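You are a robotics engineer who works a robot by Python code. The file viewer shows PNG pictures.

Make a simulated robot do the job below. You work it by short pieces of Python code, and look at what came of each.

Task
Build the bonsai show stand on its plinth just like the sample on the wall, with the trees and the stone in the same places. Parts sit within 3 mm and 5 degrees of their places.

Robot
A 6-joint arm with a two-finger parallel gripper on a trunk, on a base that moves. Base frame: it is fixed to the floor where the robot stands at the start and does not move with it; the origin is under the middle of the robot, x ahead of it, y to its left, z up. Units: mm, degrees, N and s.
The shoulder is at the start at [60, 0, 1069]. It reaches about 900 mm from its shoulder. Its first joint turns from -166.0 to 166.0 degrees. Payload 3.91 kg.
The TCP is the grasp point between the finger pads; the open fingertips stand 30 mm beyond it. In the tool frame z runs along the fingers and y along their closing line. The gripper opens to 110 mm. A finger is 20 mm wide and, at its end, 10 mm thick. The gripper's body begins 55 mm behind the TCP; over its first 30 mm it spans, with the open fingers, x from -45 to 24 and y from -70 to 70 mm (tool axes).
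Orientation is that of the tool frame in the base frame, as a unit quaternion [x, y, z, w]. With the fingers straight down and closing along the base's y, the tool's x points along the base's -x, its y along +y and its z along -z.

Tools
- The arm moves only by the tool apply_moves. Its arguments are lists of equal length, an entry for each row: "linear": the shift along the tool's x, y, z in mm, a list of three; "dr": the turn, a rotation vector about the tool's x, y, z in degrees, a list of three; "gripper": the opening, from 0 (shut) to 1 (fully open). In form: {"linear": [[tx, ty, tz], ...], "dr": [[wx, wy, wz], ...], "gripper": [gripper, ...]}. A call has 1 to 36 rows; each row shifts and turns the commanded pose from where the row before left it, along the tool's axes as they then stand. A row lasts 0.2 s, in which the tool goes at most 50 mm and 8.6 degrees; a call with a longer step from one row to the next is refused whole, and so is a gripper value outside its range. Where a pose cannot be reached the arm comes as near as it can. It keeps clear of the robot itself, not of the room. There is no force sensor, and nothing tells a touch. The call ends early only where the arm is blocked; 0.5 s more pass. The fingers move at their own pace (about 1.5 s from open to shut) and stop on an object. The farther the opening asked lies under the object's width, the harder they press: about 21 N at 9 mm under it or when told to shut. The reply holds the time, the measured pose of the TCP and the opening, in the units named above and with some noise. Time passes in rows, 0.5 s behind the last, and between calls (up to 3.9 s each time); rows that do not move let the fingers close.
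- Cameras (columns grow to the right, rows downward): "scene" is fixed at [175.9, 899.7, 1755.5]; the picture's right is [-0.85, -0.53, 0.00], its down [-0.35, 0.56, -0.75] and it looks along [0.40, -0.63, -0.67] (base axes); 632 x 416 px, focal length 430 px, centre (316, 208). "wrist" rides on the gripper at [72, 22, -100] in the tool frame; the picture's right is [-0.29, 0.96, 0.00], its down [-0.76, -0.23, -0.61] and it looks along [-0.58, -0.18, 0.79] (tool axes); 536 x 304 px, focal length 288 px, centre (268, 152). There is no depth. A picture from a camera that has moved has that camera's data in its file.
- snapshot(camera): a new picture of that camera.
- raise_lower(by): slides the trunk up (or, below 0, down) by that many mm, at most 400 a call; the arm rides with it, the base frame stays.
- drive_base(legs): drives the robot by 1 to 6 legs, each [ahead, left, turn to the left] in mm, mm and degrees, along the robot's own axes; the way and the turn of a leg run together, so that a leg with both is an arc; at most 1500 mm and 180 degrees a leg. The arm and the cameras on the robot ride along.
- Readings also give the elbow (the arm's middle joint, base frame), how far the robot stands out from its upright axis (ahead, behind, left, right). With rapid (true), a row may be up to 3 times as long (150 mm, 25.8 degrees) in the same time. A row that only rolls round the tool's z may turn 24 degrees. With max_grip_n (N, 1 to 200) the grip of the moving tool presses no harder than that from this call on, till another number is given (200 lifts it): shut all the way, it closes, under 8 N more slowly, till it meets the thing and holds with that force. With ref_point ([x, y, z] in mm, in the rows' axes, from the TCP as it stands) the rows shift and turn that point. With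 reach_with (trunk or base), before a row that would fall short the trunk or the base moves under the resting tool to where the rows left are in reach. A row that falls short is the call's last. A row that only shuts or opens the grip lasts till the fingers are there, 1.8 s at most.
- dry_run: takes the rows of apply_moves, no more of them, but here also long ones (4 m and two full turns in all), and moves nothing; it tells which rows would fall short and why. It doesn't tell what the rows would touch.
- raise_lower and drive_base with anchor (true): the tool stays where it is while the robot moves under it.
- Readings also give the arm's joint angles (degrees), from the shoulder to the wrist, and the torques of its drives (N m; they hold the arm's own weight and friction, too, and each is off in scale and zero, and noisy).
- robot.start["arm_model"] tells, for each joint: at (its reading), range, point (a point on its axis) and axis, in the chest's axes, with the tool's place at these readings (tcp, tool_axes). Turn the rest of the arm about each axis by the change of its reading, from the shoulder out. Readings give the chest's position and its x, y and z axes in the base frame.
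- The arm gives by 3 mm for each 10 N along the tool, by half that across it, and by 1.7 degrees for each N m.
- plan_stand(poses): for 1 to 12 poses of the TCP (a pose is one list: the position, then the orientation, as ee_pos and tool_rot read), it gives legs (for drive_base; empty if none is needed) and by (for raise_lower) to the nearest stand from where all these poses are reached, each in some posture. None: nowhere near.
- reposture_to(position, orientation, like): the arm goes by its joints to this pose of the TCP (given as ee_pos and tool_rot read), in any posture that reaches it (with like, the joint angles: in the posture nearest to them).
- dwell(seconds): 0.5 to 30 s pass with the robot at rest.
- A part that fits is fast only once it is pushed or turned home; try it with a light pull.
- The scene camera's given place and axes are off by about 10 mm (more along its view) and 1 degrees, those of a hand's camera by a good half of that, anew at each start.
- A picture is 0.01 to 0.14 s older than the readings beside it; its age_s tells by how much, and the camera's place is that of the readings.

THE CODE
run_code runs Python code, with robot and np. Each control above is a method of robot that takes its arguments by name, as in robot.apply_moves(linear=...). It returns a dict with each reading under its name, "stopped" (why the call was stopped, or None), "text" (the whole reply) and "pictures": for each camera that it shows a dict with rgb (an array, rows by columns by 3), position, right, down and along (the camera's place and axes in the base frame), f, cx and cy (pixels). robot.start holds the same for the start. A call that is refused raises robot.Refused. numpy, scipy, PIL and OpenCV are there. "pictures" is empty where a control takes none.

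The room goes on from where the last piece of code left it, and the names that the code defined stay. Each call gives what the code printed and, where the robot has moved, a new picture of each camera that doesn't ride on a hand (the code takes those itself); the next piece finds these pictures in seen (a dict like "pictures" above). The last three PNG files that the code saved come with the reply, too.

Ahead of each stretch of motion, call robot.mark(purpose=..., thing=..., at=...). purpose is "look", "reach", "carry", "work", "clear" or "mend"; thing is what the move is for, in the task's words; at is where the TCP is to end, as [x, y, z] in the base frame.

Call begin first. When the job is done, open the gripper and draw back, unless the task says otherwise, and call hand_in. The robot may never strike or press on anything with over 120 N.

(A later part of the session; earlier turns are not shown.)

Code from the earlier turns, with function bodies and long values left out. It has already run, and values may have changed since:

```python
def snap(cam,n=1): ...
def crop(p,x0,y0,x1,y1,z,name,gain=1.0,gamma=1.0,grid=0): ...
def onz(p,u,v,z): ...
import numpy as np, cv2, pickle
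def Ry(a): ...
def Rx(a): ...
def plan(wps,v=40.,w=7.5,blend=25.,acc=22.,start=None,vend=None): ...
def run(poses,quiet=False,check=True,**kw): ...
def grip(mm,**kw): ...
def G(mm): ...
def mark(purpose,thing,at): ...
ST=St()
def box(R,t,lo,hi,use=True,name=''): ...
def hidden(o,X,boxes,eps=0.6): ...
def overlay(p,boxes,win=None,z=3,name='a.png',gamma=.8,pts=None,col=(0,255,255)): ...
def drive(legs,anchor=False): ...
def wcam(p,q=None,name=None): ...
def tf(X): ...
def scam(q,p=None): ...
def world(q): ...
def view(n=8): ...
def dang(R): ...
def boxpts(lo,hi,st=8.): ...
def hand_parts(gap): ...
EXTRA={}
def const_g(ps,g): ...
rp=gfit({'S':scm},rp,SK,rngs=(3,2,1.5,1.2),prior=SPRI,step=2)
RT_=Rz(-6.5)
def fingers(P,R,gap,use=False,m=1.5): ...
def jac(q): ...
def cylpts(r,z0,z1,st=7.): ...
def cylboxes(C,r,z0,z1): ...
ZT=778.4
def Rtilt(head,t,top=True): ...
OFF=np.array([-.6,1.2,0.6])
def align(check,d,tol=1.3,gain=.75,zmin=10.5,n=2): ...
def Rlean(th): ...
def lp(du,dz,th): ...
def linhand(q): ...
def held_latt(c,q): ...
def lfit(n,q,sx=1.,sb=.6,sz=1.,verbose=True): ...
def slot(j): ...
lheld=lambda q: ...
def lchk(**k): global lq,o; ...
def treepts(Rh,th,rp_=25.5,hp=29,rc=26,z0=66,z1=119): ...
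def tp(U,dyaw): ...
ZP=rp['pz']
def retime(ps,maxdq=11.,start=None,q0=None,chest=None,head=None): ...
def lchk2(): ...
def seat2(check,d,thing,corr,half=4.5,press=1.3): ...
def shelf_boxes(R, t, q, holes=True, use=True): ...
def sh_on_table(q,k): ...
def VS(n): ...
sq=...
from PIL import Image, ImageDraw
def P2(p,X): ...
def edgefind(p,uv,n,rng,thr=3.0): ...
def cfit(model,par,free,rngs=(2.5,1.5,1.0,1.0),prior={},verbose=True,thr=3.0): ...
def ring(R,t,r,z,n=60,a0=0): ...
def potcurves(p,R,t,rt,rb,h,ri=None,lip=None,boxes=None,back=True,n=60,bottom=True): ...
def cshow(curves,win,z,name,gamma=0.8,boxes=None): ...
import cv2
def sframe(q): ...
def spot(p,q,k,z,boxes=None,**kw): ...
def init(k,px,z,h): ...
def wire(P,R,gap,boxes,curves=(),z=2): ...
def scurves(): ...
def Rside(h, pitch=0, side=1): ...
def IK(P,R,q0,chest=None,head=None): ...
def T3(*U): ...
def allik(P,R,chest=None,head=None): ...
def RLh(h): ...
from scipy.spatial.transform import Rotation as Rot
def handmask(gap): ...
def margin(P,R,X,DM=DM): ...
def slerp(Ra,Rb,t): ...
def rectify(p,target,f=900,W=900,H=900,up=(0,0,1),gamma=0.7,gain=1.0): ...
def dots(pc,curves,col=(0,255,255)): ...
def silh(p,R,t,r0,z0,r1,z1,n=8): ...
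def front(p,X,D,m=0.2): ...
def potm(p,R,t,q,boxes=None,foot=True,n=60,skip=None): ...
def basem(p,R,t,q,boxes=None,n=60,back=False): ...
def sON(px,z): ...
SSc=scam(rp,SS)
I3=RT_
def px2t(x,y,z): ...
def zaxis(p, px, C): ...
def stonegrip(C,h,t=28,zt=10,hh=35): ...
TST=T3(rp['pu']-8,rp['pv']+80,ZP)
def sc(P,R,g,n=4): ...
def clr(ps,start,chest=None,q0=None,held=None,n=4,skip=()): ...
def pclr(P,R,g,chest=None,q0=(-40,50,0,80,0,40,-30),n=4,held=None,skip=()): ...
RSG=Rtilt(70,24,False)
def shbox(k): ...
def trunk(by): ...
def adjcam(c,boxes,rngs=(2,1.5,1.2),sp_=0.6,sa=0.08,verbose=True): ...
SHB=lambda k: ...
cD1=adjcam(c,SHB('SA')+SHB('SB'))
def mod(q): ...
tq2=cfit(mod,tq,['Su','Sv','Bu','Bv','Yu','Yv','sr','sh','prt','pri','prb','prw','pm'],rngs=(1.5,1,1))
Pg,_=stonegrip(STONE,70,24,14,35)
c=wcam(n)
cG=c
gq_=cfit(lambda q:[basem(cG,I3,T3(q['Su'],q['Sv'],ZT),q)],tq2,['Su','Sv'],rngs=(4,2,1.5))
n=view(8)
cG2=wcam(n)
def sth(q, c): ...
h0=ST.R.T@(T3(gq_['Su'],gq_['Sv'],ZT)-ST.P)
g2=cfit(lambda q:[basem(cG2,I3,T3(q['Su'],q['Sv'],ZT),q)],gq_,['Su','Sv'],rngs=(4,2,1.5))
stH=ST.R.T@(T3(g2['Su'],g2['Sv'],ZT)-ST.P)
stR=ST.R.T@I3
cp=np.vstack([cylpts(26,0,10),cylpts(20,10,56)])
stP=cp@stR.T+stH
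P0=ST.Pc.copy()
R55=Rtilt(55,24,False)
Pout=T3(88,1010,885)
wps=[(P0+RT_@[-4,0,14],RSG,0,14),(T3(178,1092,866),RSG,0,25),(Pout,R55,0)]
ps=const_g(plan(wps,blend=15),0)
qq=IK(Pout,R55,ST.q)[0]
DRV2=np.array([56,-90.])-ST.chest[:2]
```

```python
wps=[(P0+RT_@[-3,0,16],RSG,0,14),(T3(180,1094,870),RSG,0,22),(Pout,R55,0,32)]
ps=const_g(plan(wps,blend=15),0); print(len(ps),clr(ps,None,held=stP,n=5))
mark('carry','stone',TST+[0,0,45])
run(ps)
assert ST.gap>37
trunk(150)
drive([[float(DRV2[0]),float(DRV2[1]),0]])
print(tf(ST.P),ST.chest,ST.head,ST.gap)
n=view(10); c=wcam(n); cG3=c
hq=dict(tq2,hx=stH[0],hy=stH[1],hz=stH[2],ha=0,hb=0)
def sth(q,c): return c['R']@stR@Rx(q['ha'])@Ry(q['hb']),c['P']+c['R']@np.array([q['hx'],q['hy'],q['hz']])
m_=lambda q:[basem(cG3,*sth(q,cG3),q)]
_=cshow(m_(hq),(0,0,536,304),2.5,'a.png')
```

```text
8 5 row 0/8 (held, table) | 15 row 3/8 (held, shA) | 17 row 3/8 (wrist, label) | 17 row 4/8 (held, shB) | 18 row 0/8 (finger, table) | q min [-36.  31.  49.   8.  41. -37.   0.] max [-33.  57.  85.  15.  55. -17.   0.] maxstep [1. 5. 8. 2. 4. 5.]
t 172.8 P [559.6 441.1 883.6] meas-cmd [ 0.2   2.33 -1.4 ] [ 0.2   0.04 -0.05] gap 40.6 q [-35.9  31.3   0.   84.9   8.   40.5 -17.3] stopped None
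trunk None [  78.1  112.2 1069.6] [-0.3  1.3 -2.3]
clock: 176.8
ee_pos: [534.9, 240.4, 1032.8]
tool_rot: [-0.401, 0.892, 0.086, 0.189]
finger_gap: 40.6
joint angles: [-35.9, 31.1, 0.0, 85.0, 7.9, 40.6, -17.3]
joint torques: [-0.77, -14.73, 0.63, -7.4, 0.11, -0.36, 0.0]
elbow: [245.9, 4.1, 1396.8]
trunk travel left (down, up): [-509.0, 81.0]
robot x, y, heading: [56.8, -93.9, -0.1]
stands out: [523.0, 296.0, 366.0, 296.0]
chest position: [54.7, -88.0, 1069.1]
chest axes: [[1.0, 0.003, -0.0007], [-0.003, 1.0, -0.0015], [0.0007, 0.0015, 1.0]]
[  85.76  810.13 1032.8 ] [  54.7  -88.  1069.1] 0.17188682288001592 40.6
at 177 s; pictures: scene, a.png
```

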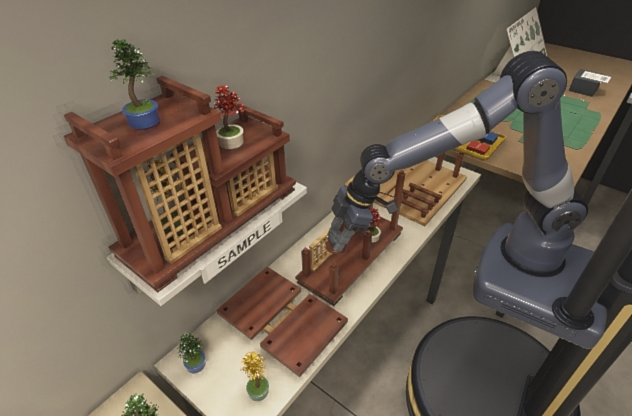

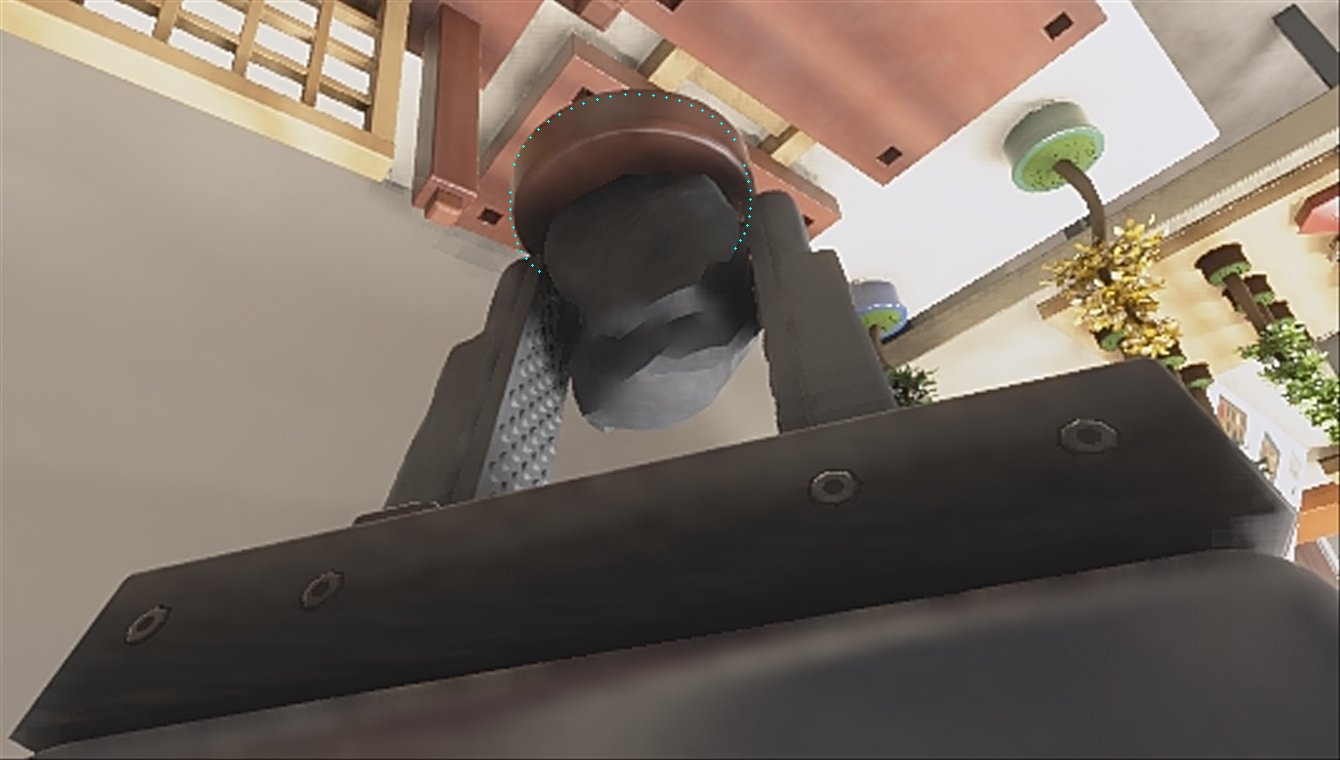

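```python
def basem2(p,R,t,q,n=72):
    out=[]; sk=[box(R,t,[-19,-19,11],[19,19,56],use=False)]
    X,T,D=ring(R,t,q['sr'],0,n); out.append((X,T,front(p,X,D,0.1)))
    X,T=silh(p,R,t,q['sr'],1.5,q['sr'],q['sh']-1.5,4); out.append((X,T,np.ones(len(X),bool)))
    X,T,D=ring(R,t,q['sr']-0.5,q['sh']-0.5,n); out.append((X,T,front(p,X,D,-0.3)&~front(p,X,D,0.0)))
    X=np.vstack([a[0] for a in out]);T=np.vstack([a[1] for a in out]);vis=np.concatenate([a[2] for a in out])
    vis&=~hidden(p['position'],X,fingers(p['P'],p['R'],41))
    return p,X,T,vis
def sth2(q,c):  # shift along the level axes of the stone, height as gripped
    R=c['R']@stR; return R,c['P']+c['R']@stH+R@[q['hx'],q['hy'],q['hz']]
for cc in(cG2,cG3):
    hq=dict(tq2,hx=0,hy=0,hz=0); hq=cfit(lambda q:[basem2(cc,*sth2(q,cc),q)],hq,['hx','hy','sr'],rngs=(3,2,1.2,1))
    hq3=cfit(lambda q:[basem2(cc,*sth2(q,cc),q)],hq,['hx','hy','hz'],rngs=(1.2,1))
a=cv2.cvtColor(cG2['rgb'].astype(np.uint8),cv2.COLOR_RGB2GRAY);b=cv2.cvtColor(cG3['rgb'].astype(np.uint8),cv2.COLOR_RGB2GRAY)
ea=cv2.Canny(cv2.resize(a[20:190,190:320],None,fx=6,fy=6,interpolation=cv2.INTER_CUBIC),8,20); 
im=cv2.resize(cG3['rgb'][20:190,190:320].astype(np.uint8),None,fx=6,fy=6,interpolation=cv2.INTER_CUBIC); im=((im/255.)**0.6*255).astype(np.uint8); im[ea>0]=(0,255,255)
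Image.fromarray(im).save('a.png')
```

```text
n 41 med 0.16 hx -1.19±0.05  hy -0.51±0.08  sr 25.92±0.06
n 41 med 0.16 hx -1.18±0.11  hy -0.50±0.16  hz -0.01±0.25
n 41 med 0.14 hx -1.20±0.05  hy -0.54±0.09  sr 25.87±0.07
n 41 med 0.14 hx -1.19±0.13  hy -0.52±0.17  hz -0.02±0.28
at 177 s; pictures: a.png
```

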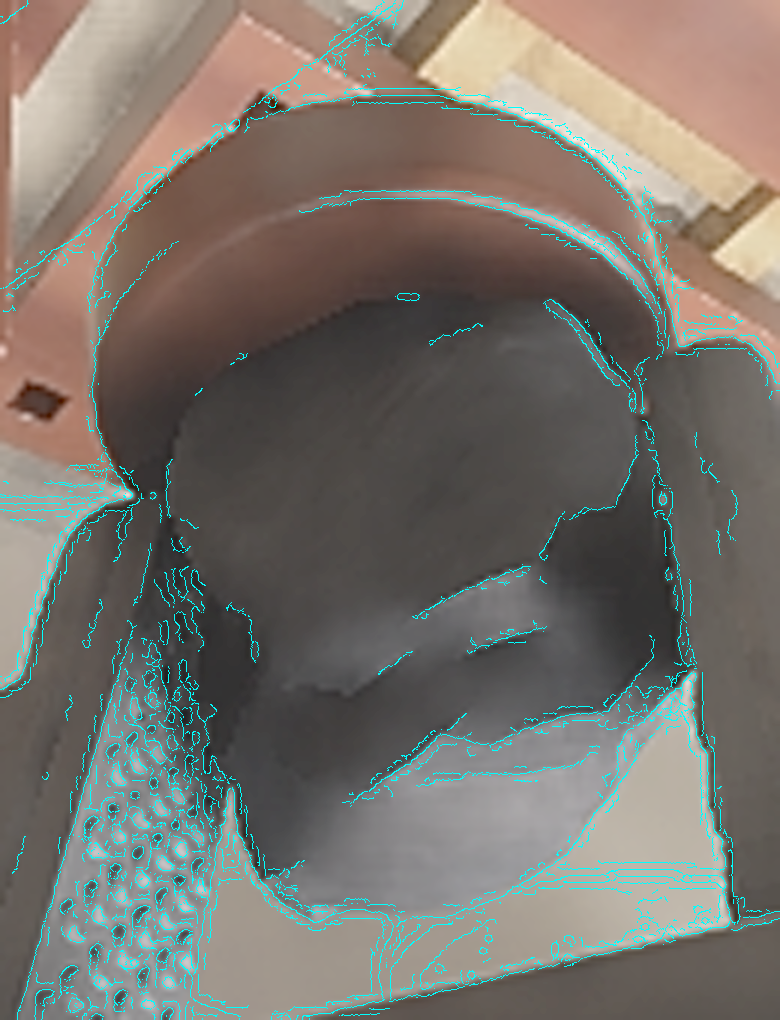

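```python
stH=stH+stR@[hq['hx'],hq['hy'],0]; stP=cp@stR.T+stH
RSP=Rtilt(0,24,False); print(np.degrees(np.arccos((RSP@stR)[2,2])))
Pp=TST-RSP@stH; print(tf(Pp))
wps=[(T3(122,745,975),Rtilt(8,24,False),0),(Pp+[0,0,70]-OFF,RSP,0,25),(Pp+[0,0,8]-OFF,RSP,0,14)]
ps=const_g(plan(wps,blend=20),0); s=clr(ps,None,held=stP,n=7); print(len(ps),s)
print(np.round([tf(p[0]) for p in ps]))
```

```text
0.3221055689912159
[130.13 734.81 853.69]
15 7 row 14/15 (held, part@143,653,802) | 18 row 14/15 (body, part@96,813,858) | 18 row 14/15 (body, part@95,653,858) | 19 row 14/15 (held, part@192,733,813) | 21 row 14/15 (finger, part@143,653,802) | 21 row 14/15 (body, part@96,813,910) | 22 row 14/15 (body, part@95,653,910) | q min [-36.  31.  85. -37.  26. -15.   0.] max [-34.  50.  90.   7.  40.  73.   0.] maxstep [ 0.  3.  1.  5.  2. 11.]
[[  87.  807. 1030.]
 [  92.  799. 1023.]
 [  97.  789. 1014.]
 [ 103.  779. 1006.]
 [ 108.  770.  997.]
 [ 114.  760.  988.]
 [ 119.  750.  980.]
 [ 123.  743.  966.]
 [ 127.  738.  944.]
 [ 130.  735.  924.]
 [ 131.  734.  911.]
 [ 131.  734.  897.]
 [ 131.  734.  884.]
 [ 131.  734.  871.]
 [ 131.  734.  861.]]
at 177 s; pictures: none, as the robot has not moved
```

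```python
mark('carry','stone',Pp)
run(ps)
n=view(10); c=wcam(n); cH=c
W_=[b for b in world(rp)]
hb=[box(*sth2(dict(hx=0,hy=0,hz=0),c),[-26,-26,0],[26,26,56],use=False)]+fingers(c['P'],c['R'],41)
cHa=adjcam(c,W_+hb,sp_=1.0,sa=0.1)
off=cHa['position']-c['position']; 
Xs=c['P']+c['R']@stH
def viacam(c,ca,X):   # a point fixed to the camera, seen through the adjusted camera
    M=lambda p:np.array([p['right'],p['down'],p['along']]).T
    return ca['position']+M(ca)@M(c).T@(X-c['position'])
print('stone - target (table axes)',RT_.T@(Xs-TST),RT_.T@(viacam(c,cHa,Xs)-TST))
overlay(cHa,W_+hb,None,2.4,'a.png')
```

```text
t 180.1 P [570.4 159.3 862.3] meas-cmd [-0.79 -0.1   1.21] [-0.22 -0.02  0.36] gap 40.6 q [-34.5  49.7   0.   90.1 -37.1  26.3  72.4] stopped None
n [652] med [0.27]
cx_=0.12(0.05)  cy_=-0.50(0.07)  cz_=-0.75(0.07)  ca=0.07(0.02)  cb=0.13(0.03)  cc=0.02(0.02)
stone - target (table axes) [ 1.2  -1.43  8.91] [ 1.1  -1.77  7.86]
at 180 s; pictures: scene, a.png
```

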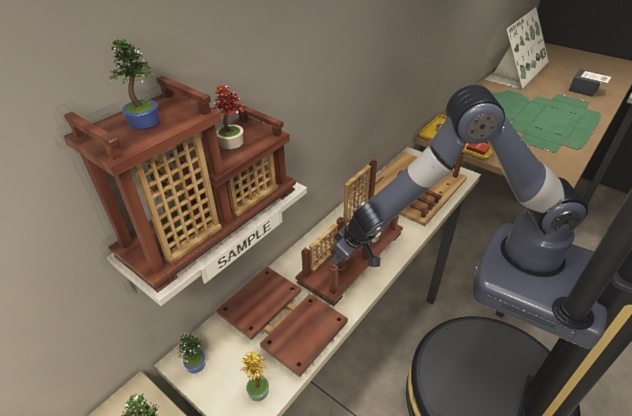

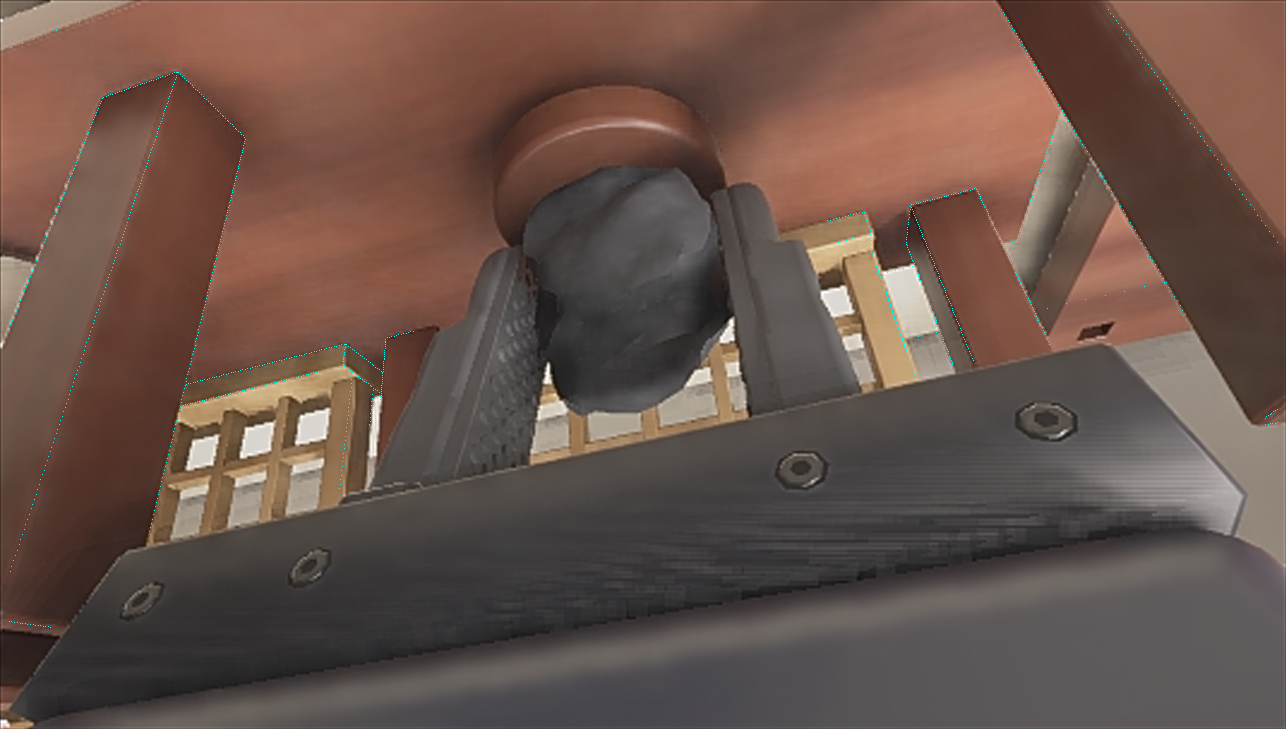

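```python
d=RT_@[-1.1*0.7,1.75*0.75,0]
wps=[(ST.Pc+d+[0,0,-4.5],ST.Rc,0,5),(ST.Pc+d+[0,0,-9.0],ST.Rc,0,4)]
run(const_g(plan(wps,blend=2),0))
def stonechk(c,gap):
    hb=[box(I3,TST,[-28,-28,0],[28,28,58],use=False)]+fingers(c['P'],c['R'],gap)
    ca=adjcam(c,world(rp)+hb,sp_=1.0,sa=0.1,verbose=False)
    q=dict(tq2,sr=25.9,du=0,dv=0)
    m=lambda q:[basem2(dict(ca,P=c['P'],R=c['R']),I3,TST+RT_@[q['du'],q['dv'],0],q)]
    q=cfit(m,q,['du','dv'],rngs=(4,2,1.2,1)); return ca,q,m
n=view(10); c=wcam(n); ca,q_,m_=stonechk(c,41)
print(RT_.T@(viacam(c,ca,c['P']+c['R']@stH)-TST), ST.last['joint torques'])
```

```text
t 180.9 P [570.9 160.9 854.9] meas-cmd [0.33 0.11 2.81] [-0.08  0.08  0.27] gap 40.6 q [-34.7  50.9   0.   89.9 -38.4  25.6  74.1] stopped None
n 41 med 0.09 du -0.21±0.04  dv -0.09±0.04
[ 0.24 -0.34 -0.65] [-1.07, -16.32, 0.05, -4.48, -0.2, -0.18, -0.07]
at 181 s; pictures: scene
```

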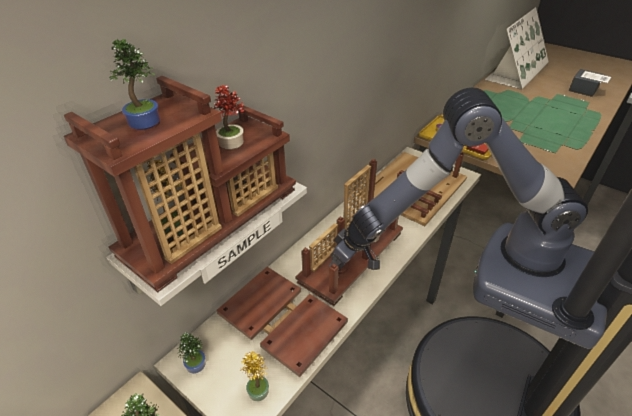

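```python
def onx(c,px,x):
    o=c['R'].T@(c['position']-c['P']); d=c['R'].T@(onz(c,px[0],px[1],c['position'][2]-100)-c['position']); return o+d*(x-o[0])/d[0]
for x in(10,11,13):
    print('x',x,[np.round(onx(cG,(100+a/4,b/4),x)[1:]-[30.1,0],1).tolist() for a,b in[(862,298),(915,283),(950,298),(985,378),(1033,377),(1072,462),(1143,580),(1168,622),(958,665)]])
print('left',[np.round(onx(cG,(100+a/4,b/4),10)[1:]+[30.1,0],1).tolist() for a,b in[(403,427),(350,437),(300,552),(250,575),(190,700),(120,833),(255,820)]])
print(np.unique(np.round(np.array(hand_parts(0)['finger'])[:,2])))
F=np.array(hand_parts(0)['finger']); print([(z,F[np.round(F[:,2])==z][:,1].max(),F[np.round(F[:,2])==z][:,0].max()) for z in np.unique(np.round(F[:,2]))])
crop(cG,290,50,420,180,8,'a.png',gamma=0.55)
crop(cG3,230,0,360,90,8,'b.png',gamma=0.9)
crop(cD1,130,0,260,60,8,'c.png',gamma=0.9)
```

```text
x 10 [[0.8, 28.5], [7.4, 28.6], [10.4, 21.9], [10.0, 1.0], [14.4, -1.2], [13.7, -17.9], [14.2, -36.1], [14.3, -41.4], [-1.0, -41.1]]
x 11 [[0.7, 26.2], [7.2, 26.4], [10.1, 19.7], [9.8, -0.8], [14.0, -3.0], [13.4, -19.4], [13.9, -37.3], [14.0, -42.5], [-1.1, -42.3]]
x 13 [[0.5, 21.7], [6.7, 21.8], [9.6, 15.4], [9.3, -4.4], [13.4, -6.6], [12.8, -22.4], [13.2, -39.7], [13.3, -44.7], [-1.2, -44.5]]
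left [[-0.6, 27.6], [-8.6, 29.0], [-8.2, 1.6], [-13.9, -0.8], [-13.6, -22.3], [-14.0, -39.6], [-0.1, -41.6]]
[-55. -51. -46. -45. -42. -40. -34. -28. -23. -18. -12.  -6.  -1.   4.  10.  15.  20.  25.  30.]
[(np.float64(-55.0), np.float64(16.0), np.float64(13.0)), (np.float64(-51.0), np.float64(16.0), np.float64(13.0)), (np.float64(-46.0), np.float64(16.0), np.float64(13.0)), (np.float64(-45.0), np.float64(15.0), np.float64(10.0)), (np.float64(-42.0), np.float64(16.0), np.float64(13.0)), (np.float64(-40.0), np.float64(15.0), np.float64(10.0)), (np.float64(-34.0), np.float64(15.0), np.float64(10.0)), (np.float64(-28.0), np.float64(15.0), np.float64(10.0)), (np.float64(-23.0), np.float64(15.0), np.float64(10.0)), (np.float64(-18.0), np.float64(15.0), np.float64(10.0)), (np.float64(-12.0), np.float64(15.0), np.float64(10.0)), (np.float64(-6.0), np.float64(15.0), np.float64(10.0)), (np.float64(-1.0), np.float64(15.0), np.float64(10.0)), (np.float64(4.0), np.float64(15.0), np.float64(10.0)), (np.float64(10.0), np.float64(15.0), np.float64(10.0)), (np.float64(15.0), np.float64(10.0), np.float64(10.0)), (np.float64(20.0), np.float64(10.0), np.float64(10.0)), (np.float64(25.0), np.float64(10.0), np.float64(10.0)), (np.float64(30.0), np.float64(10.0), np.float64(10.0))]
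at 181 s; pictures: a.png, b.png, c.png
```

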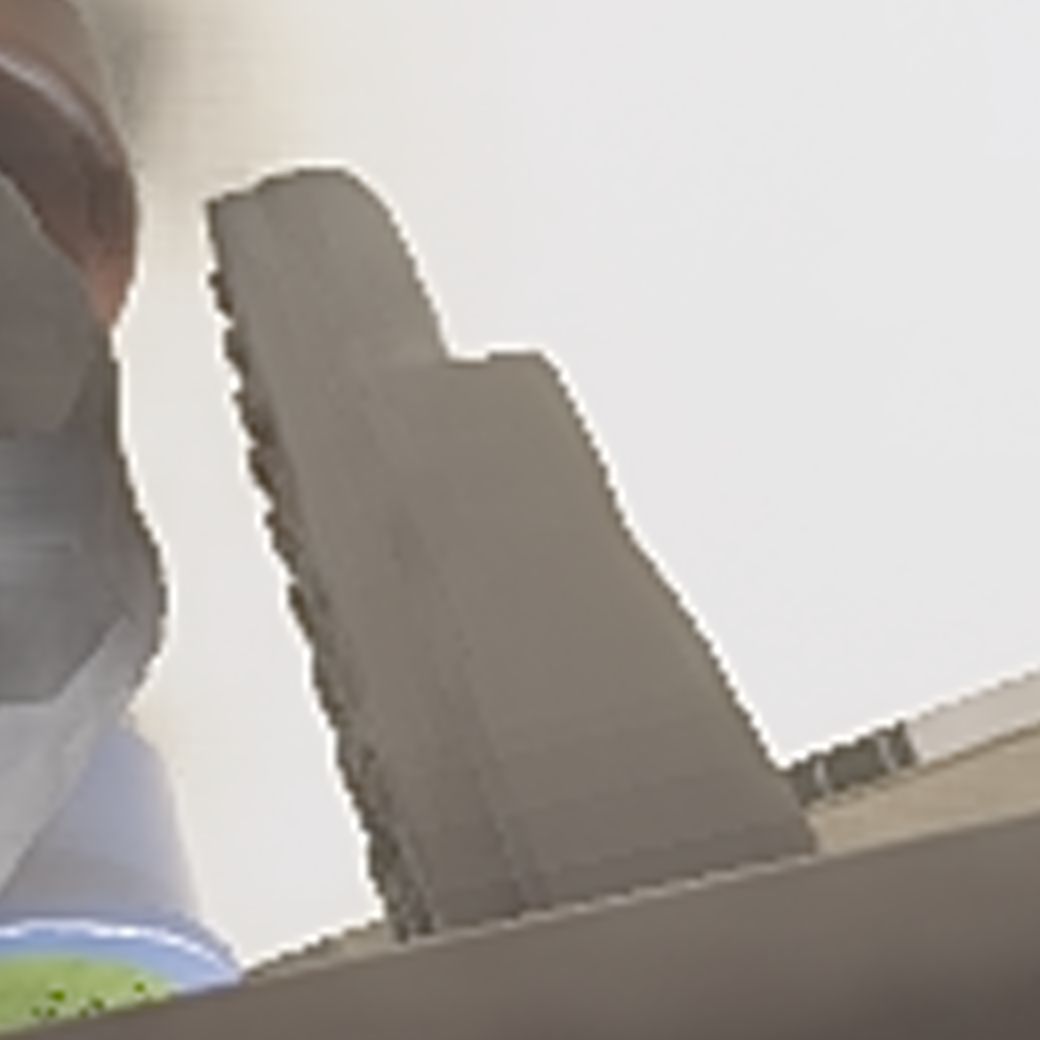

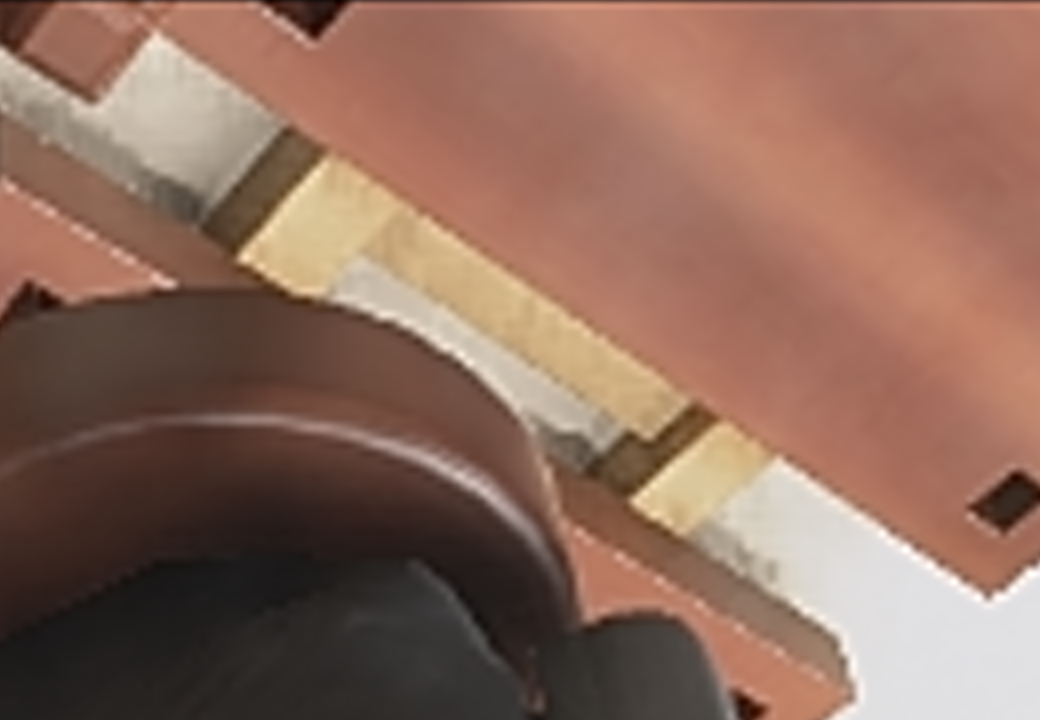

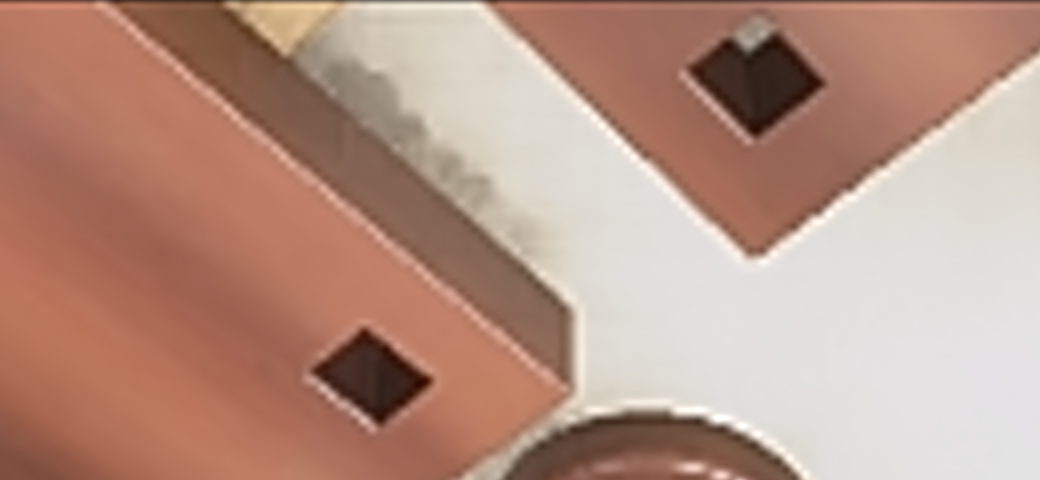

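```python
cB=adjcam(cG3,SHB('SA')+SHB('SB')+world(rp)+[box(*sth2(dict(hx=0,hy=0,hz=0),cG3),[-27,-27,0],[27,27,56],use=False)]+fingers(cG3['P'],cG3['R'],41),verbose=True)
def onv(c,px,v):
    o=tf(c['position']); d=tf(onz(c,px[0],px[1],700.))-o; return o+d*(v-o[1])/d[1]
b_=lambda x,y:(230+x/8,y/8)
top=[tf(onz(cB,*b_(*p),795.9)) for p in[(238,260),(330,155),(330,295),(405,205),(632,497),(718,420),(685,535),(775,460)]]; print(np.round(top,1))
vv=top[4][1]
print('bottom',onv(cB,b_(588,468),vv),'strip rear top',onv(cB,b_(652,440),vv),'strip along',onv(cB,b_(698,403),vv),'foot',onv(cB,b_(628,432),vv))
for z in(786,788,790): print(z,tf(onz(cB,*b_(358,255),z)),tf(onz(cB,*b_(652,440),z)))
pc=rectify(SSc,T3(157,959,790),f=7000,W=900,H=800,gamma=0.9); Image.fromarray(pc['rgb']).save('a.png'); pcB=pc
```

```text
n [487] med [0.21]
cx_=-0.40(0.34)  cy_=-0.23(0.24)  cz_=-0.53(0.19)  ca=0.05(0.03)  cb=0.03(0.05)  cc=-0.06(0.03)
[[ 172.7  907.4  795.9]
 [ 150.3  907.5  795.9]
 [ 169.4  923.6  795.9]
 [ 150.2  922.7  795.9]
 [ 171.5  996.7  795.9]
 [ 150.8  996.6  795.9]
 [ 172.3 1011.9  795.9]
 [ 151.  1012.3  795.9]]
bottom [179.02 996.75 781.57] strip rear top [164.48 996.75 787.87] strip along [153.63 996.75 788.78] foot [168.85 996.75 781.68]
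786 [166.27 928.55 786.  ] [165.44 998.3  786.  ]
788 [165.25 927.33 788.  ] [164.42 996.64 788.  ]
790 [164.23 926.1  790.  ] [163.4  994.98 790.  ]
at 181 s; pictures: a.png
```

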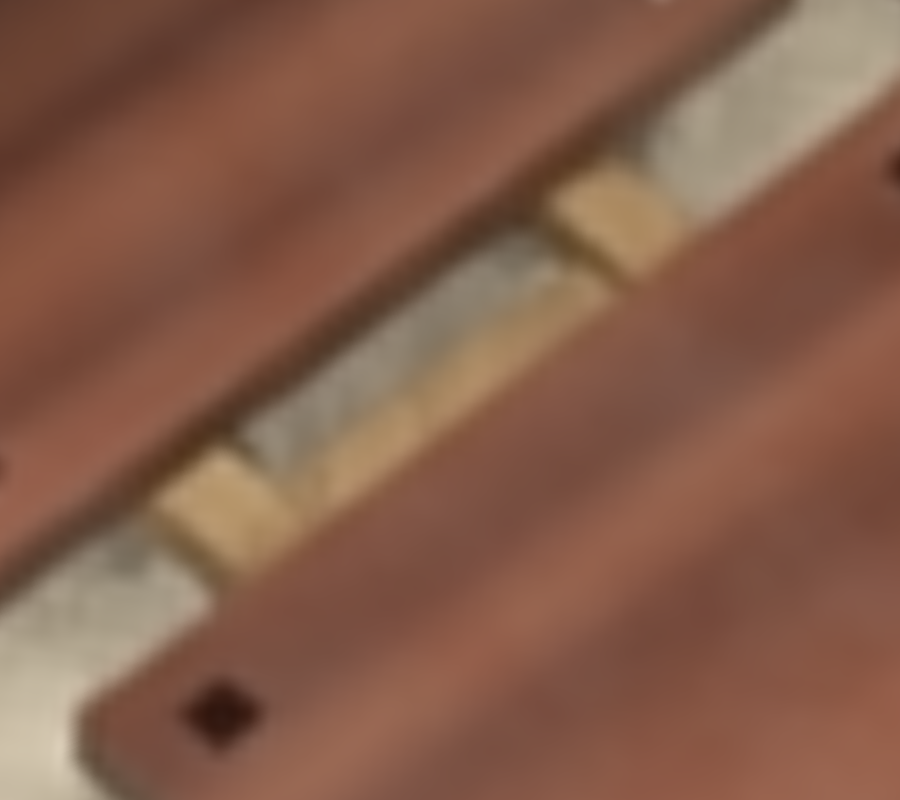

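```python
_hp_old=hand_parts
def hand_parts(gap):
    h=dict(_hp_old(gap)); F=[]
    for s in(-1,1):
        for lo,hi in[([-10,0,0],[10,10,30]),([-10,0,-42],[10,14.3,0]),([-13,0,-55],[13,16,-42])]:
            X=boxpts(np.array(lo,float),np.array(hi,float),5.0).copy(); X[:,1]=s*(X[:,1]+gap/2); F.append(X)
    h['finger']=np.vstack(F); return h
def TBX(lo,hi): 
    return box(RT_,T3(0,0,0),lo,hi,use=False)
EXTRA['battens']=[TBX([14,907.3,ZT],[300,923.3,795.9]),TBX([14,996.4,ZT],[300,1012.4,795.9])]
EXTRA['strip']=[TBX([150,923,ZT],[164.8,997,788.3])]
EXTRA['stone']=cylboxes(TST,26,ZP,ZP+10)+cylboxes(TST,22,ZP+10,ZP+56)
RH=Rside(0,0)
uB=sq['SBu']-sq['sW']; PB0=T3(uB-34,sq['SBv'],807.0); PB1=T3(uB-2,sq['SBv'],807.0)
P0=ST.Pc.copy(); R0=ST.Rc.copy()
wps=[(P0-75*R0[:,2],R0,G(58),28),(T3(20,765,950),slerp(R0,RH,0.15),G(58)),(T3(-55,900,850),slerp(R0,RH,0.8),G(58)),(T3(-52,sq['SBv'],808),RH,G(58),25),(PB0-OFF,RH,G(58),14)]
ps=plan(wps,start=(P0,R0,G(58)),blend=30)
k=8; ps=const_g(ps[:k],G(58))+const_g(ps[k:],G(24))
print(len(ps),clr(ps,(P0,R0,G(58)),n=8)); print(np.round([tf(p[0]) for p in ps]).tolist())
```

```text
23 4 row 22/23 (finger, shB) | 5 row 0/23 (finger, stone) | 5 row 22/23 (finger, table) | 15 row 0/23 (finger, part@143,653,802) | 16 row 0/23 (body, part@96,813,858) | 19 row 4/23 (finger, part@96,813,858) | 19 row 0/23 (body, part@95,653,858) | 20 row 0/23 (body, part@96,813,910) | q min [-79.  37.  57. -96.  26.  56.   0.] max [-35.  90.  98. -34.  87.  88.   0.] maxstep [7. 4. 3. 7. 6. 6.]
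[[125.0, 735.0, 863.0], [114.0, 735.0, 887.0], [102.0, 736.0, 910.0], [80.0, 742.0, 927.0], [46.0, 755.0, 940.0], [21.0, 768.0, 945.0], [10.0, 782.0, 937.0], [3.0, 796.0, 927.0], [-5.0, 810.0, 917.0], [-13.0, 824.0, 906.0], [-21.0, 838.0, 896.0], [-28.0, 852.0, 886.0], [-36.0, 866.0, 875.0], [-44.0, 880.0, 865.0], [-51.0, 894.0, 854.0], [-54.0, 906.0, 846.0], [-54.0, 918.0, 837.0], [-53.0, 930.0, 828.0], [-53.0, 943.0, 820.0], [-51.0, 955.0, 811.0], [-43.0, 958.0, 808.0], [-31.0, 958.0, 807.0], [-21.0, 958.0, 806.0]]
at 181 s; pictures: none, as the robot has not moved
```

```python
PB0=T3(uB-37,sq['SBv'],806.5)
mark('clear','stone',P0-75*R0[:,2])
grip(58)
n=view(8); ca,q_,m_=stonechk(wcam(n),58)
wps=[(P0-75*R0[:,2],R0,G(58),28),(T3(20,765,950),slerp(R0,RH,0.15),G(58)),(T3(-55,900,850),slerp(R0,RH,0.8),G(58)),(T3(-54,sq['SBv'],808),RH,G(58),25),(PB0-OFF,RH,G(58),12)]
ps=plan(wps,blend=30); ps=const_g(ps[:8],G(58))+const_g(ps[8:],G(24))
mark('reach','low shelf board',PB1)
run(ps)
n=view(10); cE=wcam(n); print(tf(cE['P']))
overlay(cE,SHB('SB')+SHB('SA')+fingers(cE['P'],cE['R'],24),None,2.4,'a.png')
```

```text
t 181.5 P [570.3 159.8 853.5] meas-cmd [-0.27 -0.99  1.41] [-0.08  0.08  0.27] gap 57.4 q [-34.7  51.    0.   89.8 -38.5  25.6  74.1] stopped None
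n 40 med 0.17 du -0.30±0.04  dv 0.06±0.04
t 186.5 P [442.  399.7 806.9] meas-cmd [-0.7   0.14  1.  ] [ 0.11 -0.12  0.08] gap 23.8 q [-76.3  89.4   0.   56.4 -95.9  86.2  56.2] stopped None
[-23.53 958.88 806.96]
at 187 s; pictures: scene, a.png
```

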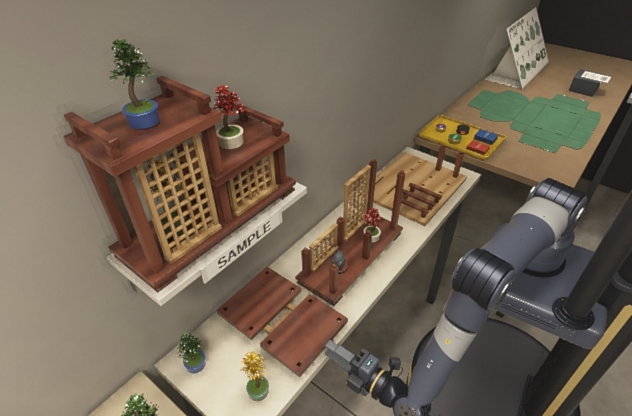

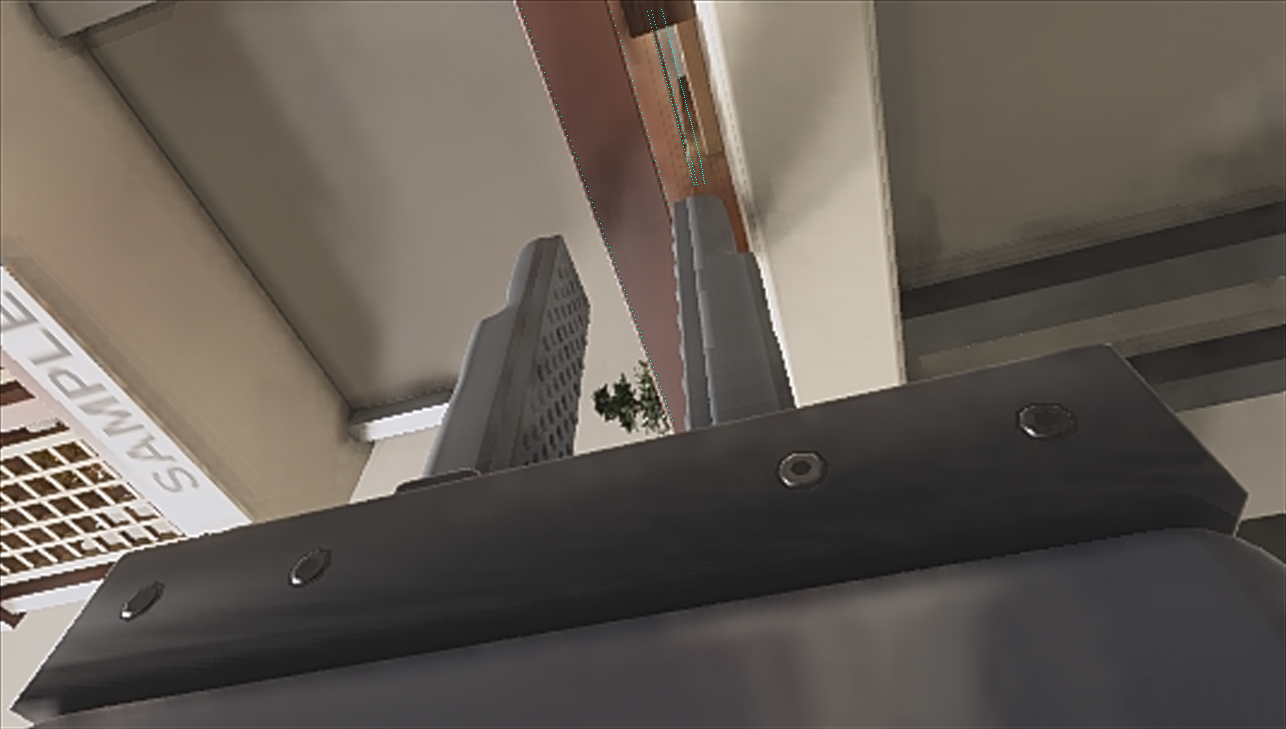

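```python
def lines(p,segs,n=40,boxes=None):
    X=np.vstack([np.linspace(a,b,n) for a,b in segs]); T=np.vstack([np.tile((b-a)/np.linalg.norm(b-a),(n,1)) for a,b in segs])
    vis=((X-p['position'])@p['along']>20)
    if boxes: vis&=~hidden(p['position'],X,boxes)
    if 'mask' in p and p['mask'] is not None:
        uv=np.round(P2(p,X)).astype(int); ins=(uv[:,0]>=0)&(uv[:,0]<536)&(uv[:,1]>=0)&(uv[:,1]<304)
        mk=np.asarray(p['mask']); good=np.zeros(len(X),bool); good[ins]=mk[uv[ins,1],uv[ins,0]]==MASKOK
        vis&=good
    return p,X,T,vis
MASKOK=np.asarray(cE['mask'])[20,268]; print('mask ok value',MASKOK,np.asarray(cE['mask'])[290,268])
fb=fingers(cE['P'],cE['R'],24)
def m_(q):
    s=lambda u,z:(T3(u,900,z),T3(u,1050,z))
    return [lines(cE,[s(uB,q['zs']),s(uB,q['zt']),s(0,q['ztab']),s(uB+2*sq['sW'],q['zr'])],60,fb)]
eq=cfit(m_,dict(zs=795.9,zt=812,ztab=778.4,zr=795.9),['zs','zt','ztab','zr'],rngs=(3,2,1.2))
print('pad z',(cE['P']+cE['R']@[0,ST.gap/2,30])[2])
pc=rectify(cE,T3(12,950,797),f=2200,W=1300,H=700,gamma=0.7)
Image.fromarray(dots(pc,m_(eq))).save('a.png')
```

```text
mask ok value False True
n 103 med 0.11 zs 796.18±0.04  zt 812.68±0.03  ztab 778.02±0.04  zr 794.86±0.06
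pad z 795.1219606563516
at 187 s; pictures: a.png
```

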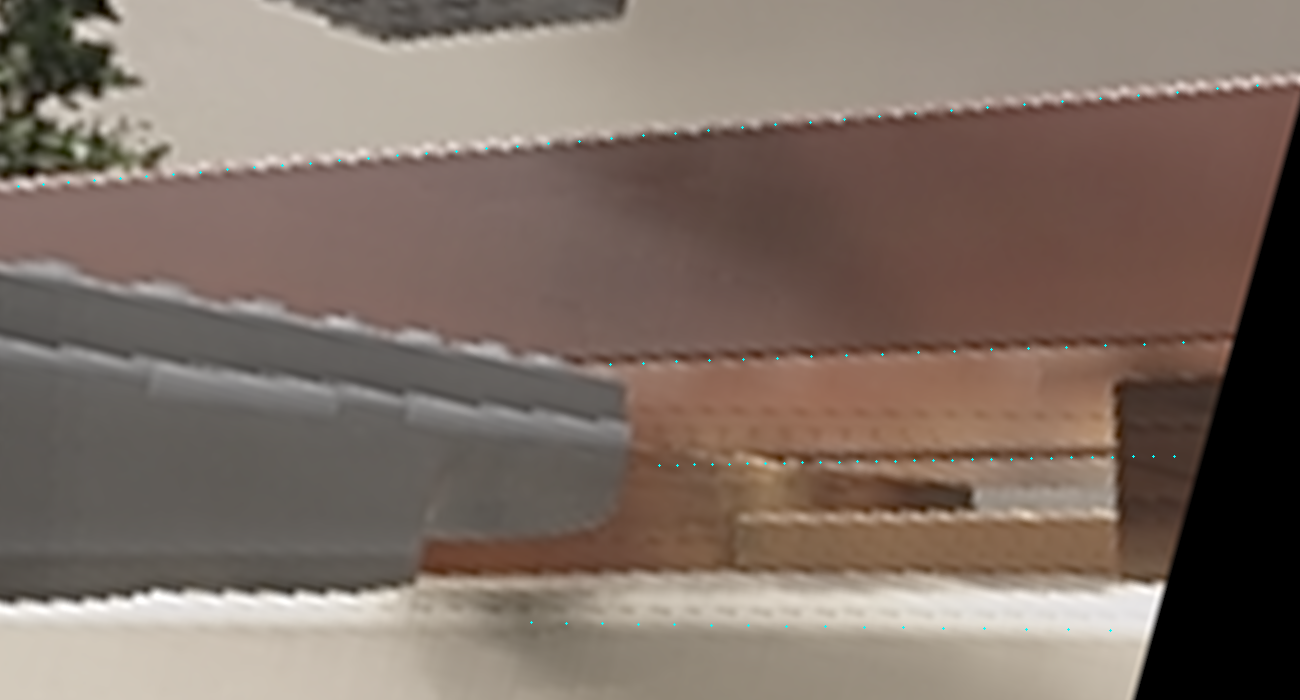

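```python
def onuu(pc,px,u):
    o=tf(pc['position']); a=pc['along']+(px[0]-pc['cx'])/pc['f']*pc['right']+(px[1]-pc['cy'])/pc['f']*pc['down']; d=RT_.T@a; return o+d*(u-o[0])/d[0]
print('strip top',onuu(pc,(900,516),150),'bottom',onuu(pc,(900,572),150),'end',onuu(pc,(735,540),150))
EU_=RT_@[1,0,0]; EV_=RT_@[0,1,0]
P0=ST.Pc.copy()
wps=[(P0+4*EU_+[0,0,-1.0],ST.Rc,G(24),4),(P0+34.5*EU_+[0,0,-1.0],ST.Rc,G(24),8)]
run(const_g(plan(wps,blend=1.5),G(24)))
n=view(10); cE2=wcam(n); print(tf(cE2['P']))
overlay(cE2,SHB('SB')+SHB('SA')+fingers(cE2['P'],cE2['R'],24),None,2.4,'a.png')
```

```text
strip top [150.   973.4  787.88] bottom [150.   973.48 780.5 ] end [150.   996.79 784.79]
t 188.0 P [467.6 396.2 805.1] meas-cmd [-9.38  0.55  0.2 ] [-0.03  0.4   0.02] gap 23.5 q [-73.4  89.7   0.   55.7 -97.9  84.   55.8] stopped None
[  2.04 957.34 804.99]
at 188 s; pictures: scene, a.png
```

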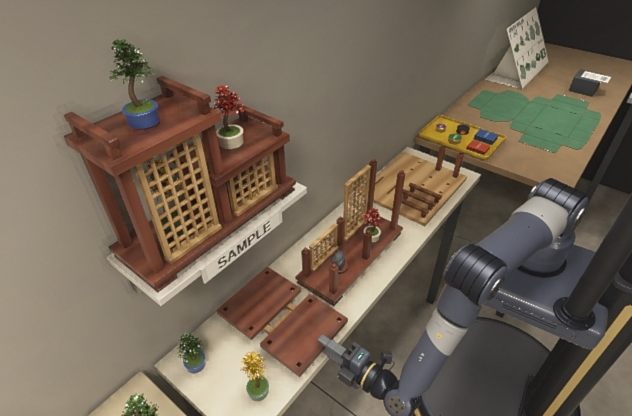

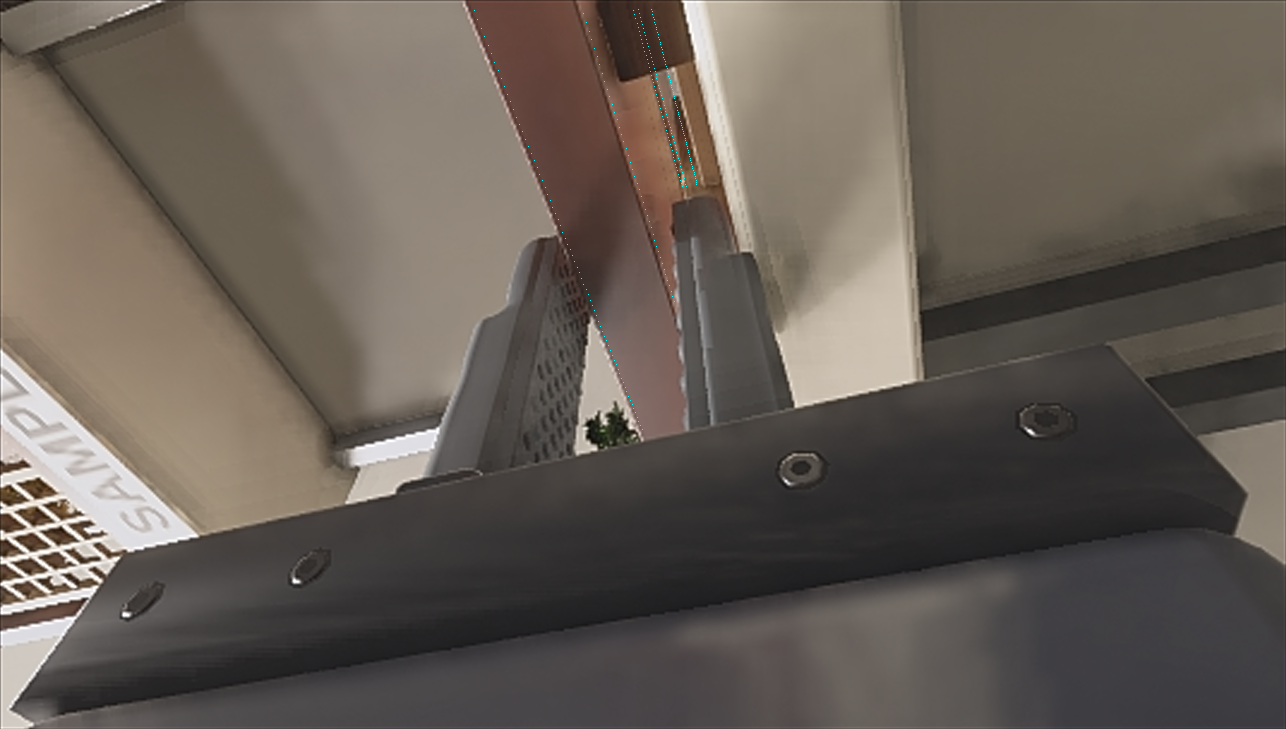

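```python
print(ST.last['joint torques'])
mark('mend','low shelf board',ST.P)
Pn=ST.Pc-9.8*EU_+[0,0,0.6]
run(const_g(plan([(Pn,ST.Rc,G(24),8)]),G(24)))
n=view(10); cE3=wcam(n); print(tf(cE3['P']),ST.last['joint torques'])
mark('reach','low shelf board',ST.P)
grip(0)
n=view(10); cE4=wcam(n); print(tf(cE4['P']),dang(cE4['R']@RH.T) if False else np.round(np.degrees(Rot.from_matrix(RT_.T@cE4['R']@RH.T@RT_).as_rotvec()),2))
overlay(cE4,SHB('SB')+SHB('SA')+fingers(cE4['P'],cE4['R'],16),None,2.4,'a.png')
S_=snap('scene',12); overlay(scam(rp,S_),SHB('SB')+SHB('SA'),(210,255,370,385),7,'b.png')
```

```text
[8.19, -22.73, 0.0, -4.82, -1.44, 0.51, -0.05]
t 188.6 P [467.4 396.2 805.5] meas-cmd [ 0.16 -0.56  0.  ] [ 0.03  0.46 -0.15] gap 23.9 q [-73.7  89.5   0.   56.  -97.8  84.2  55.9] stopped None
[  1.88 957.29 805.32] [0.98, -21.79, 0.27, -4.2, -0.83, 1.38, 0.06]
t 189.2 P [468.1 396.8 804.6] meas-cmd [ 0.86  0.04 -0.9 ] [ 0.11 -0.01 -0.04] gap 16.8 q [-73.5  89.9   0.   55.6 -98.1  84.5  56. ] stopped None
[  2.47 957.77 804.6 ] [0.1  0.01 0.02]
at 189 s; pictures: scene, a.png, b.png
```

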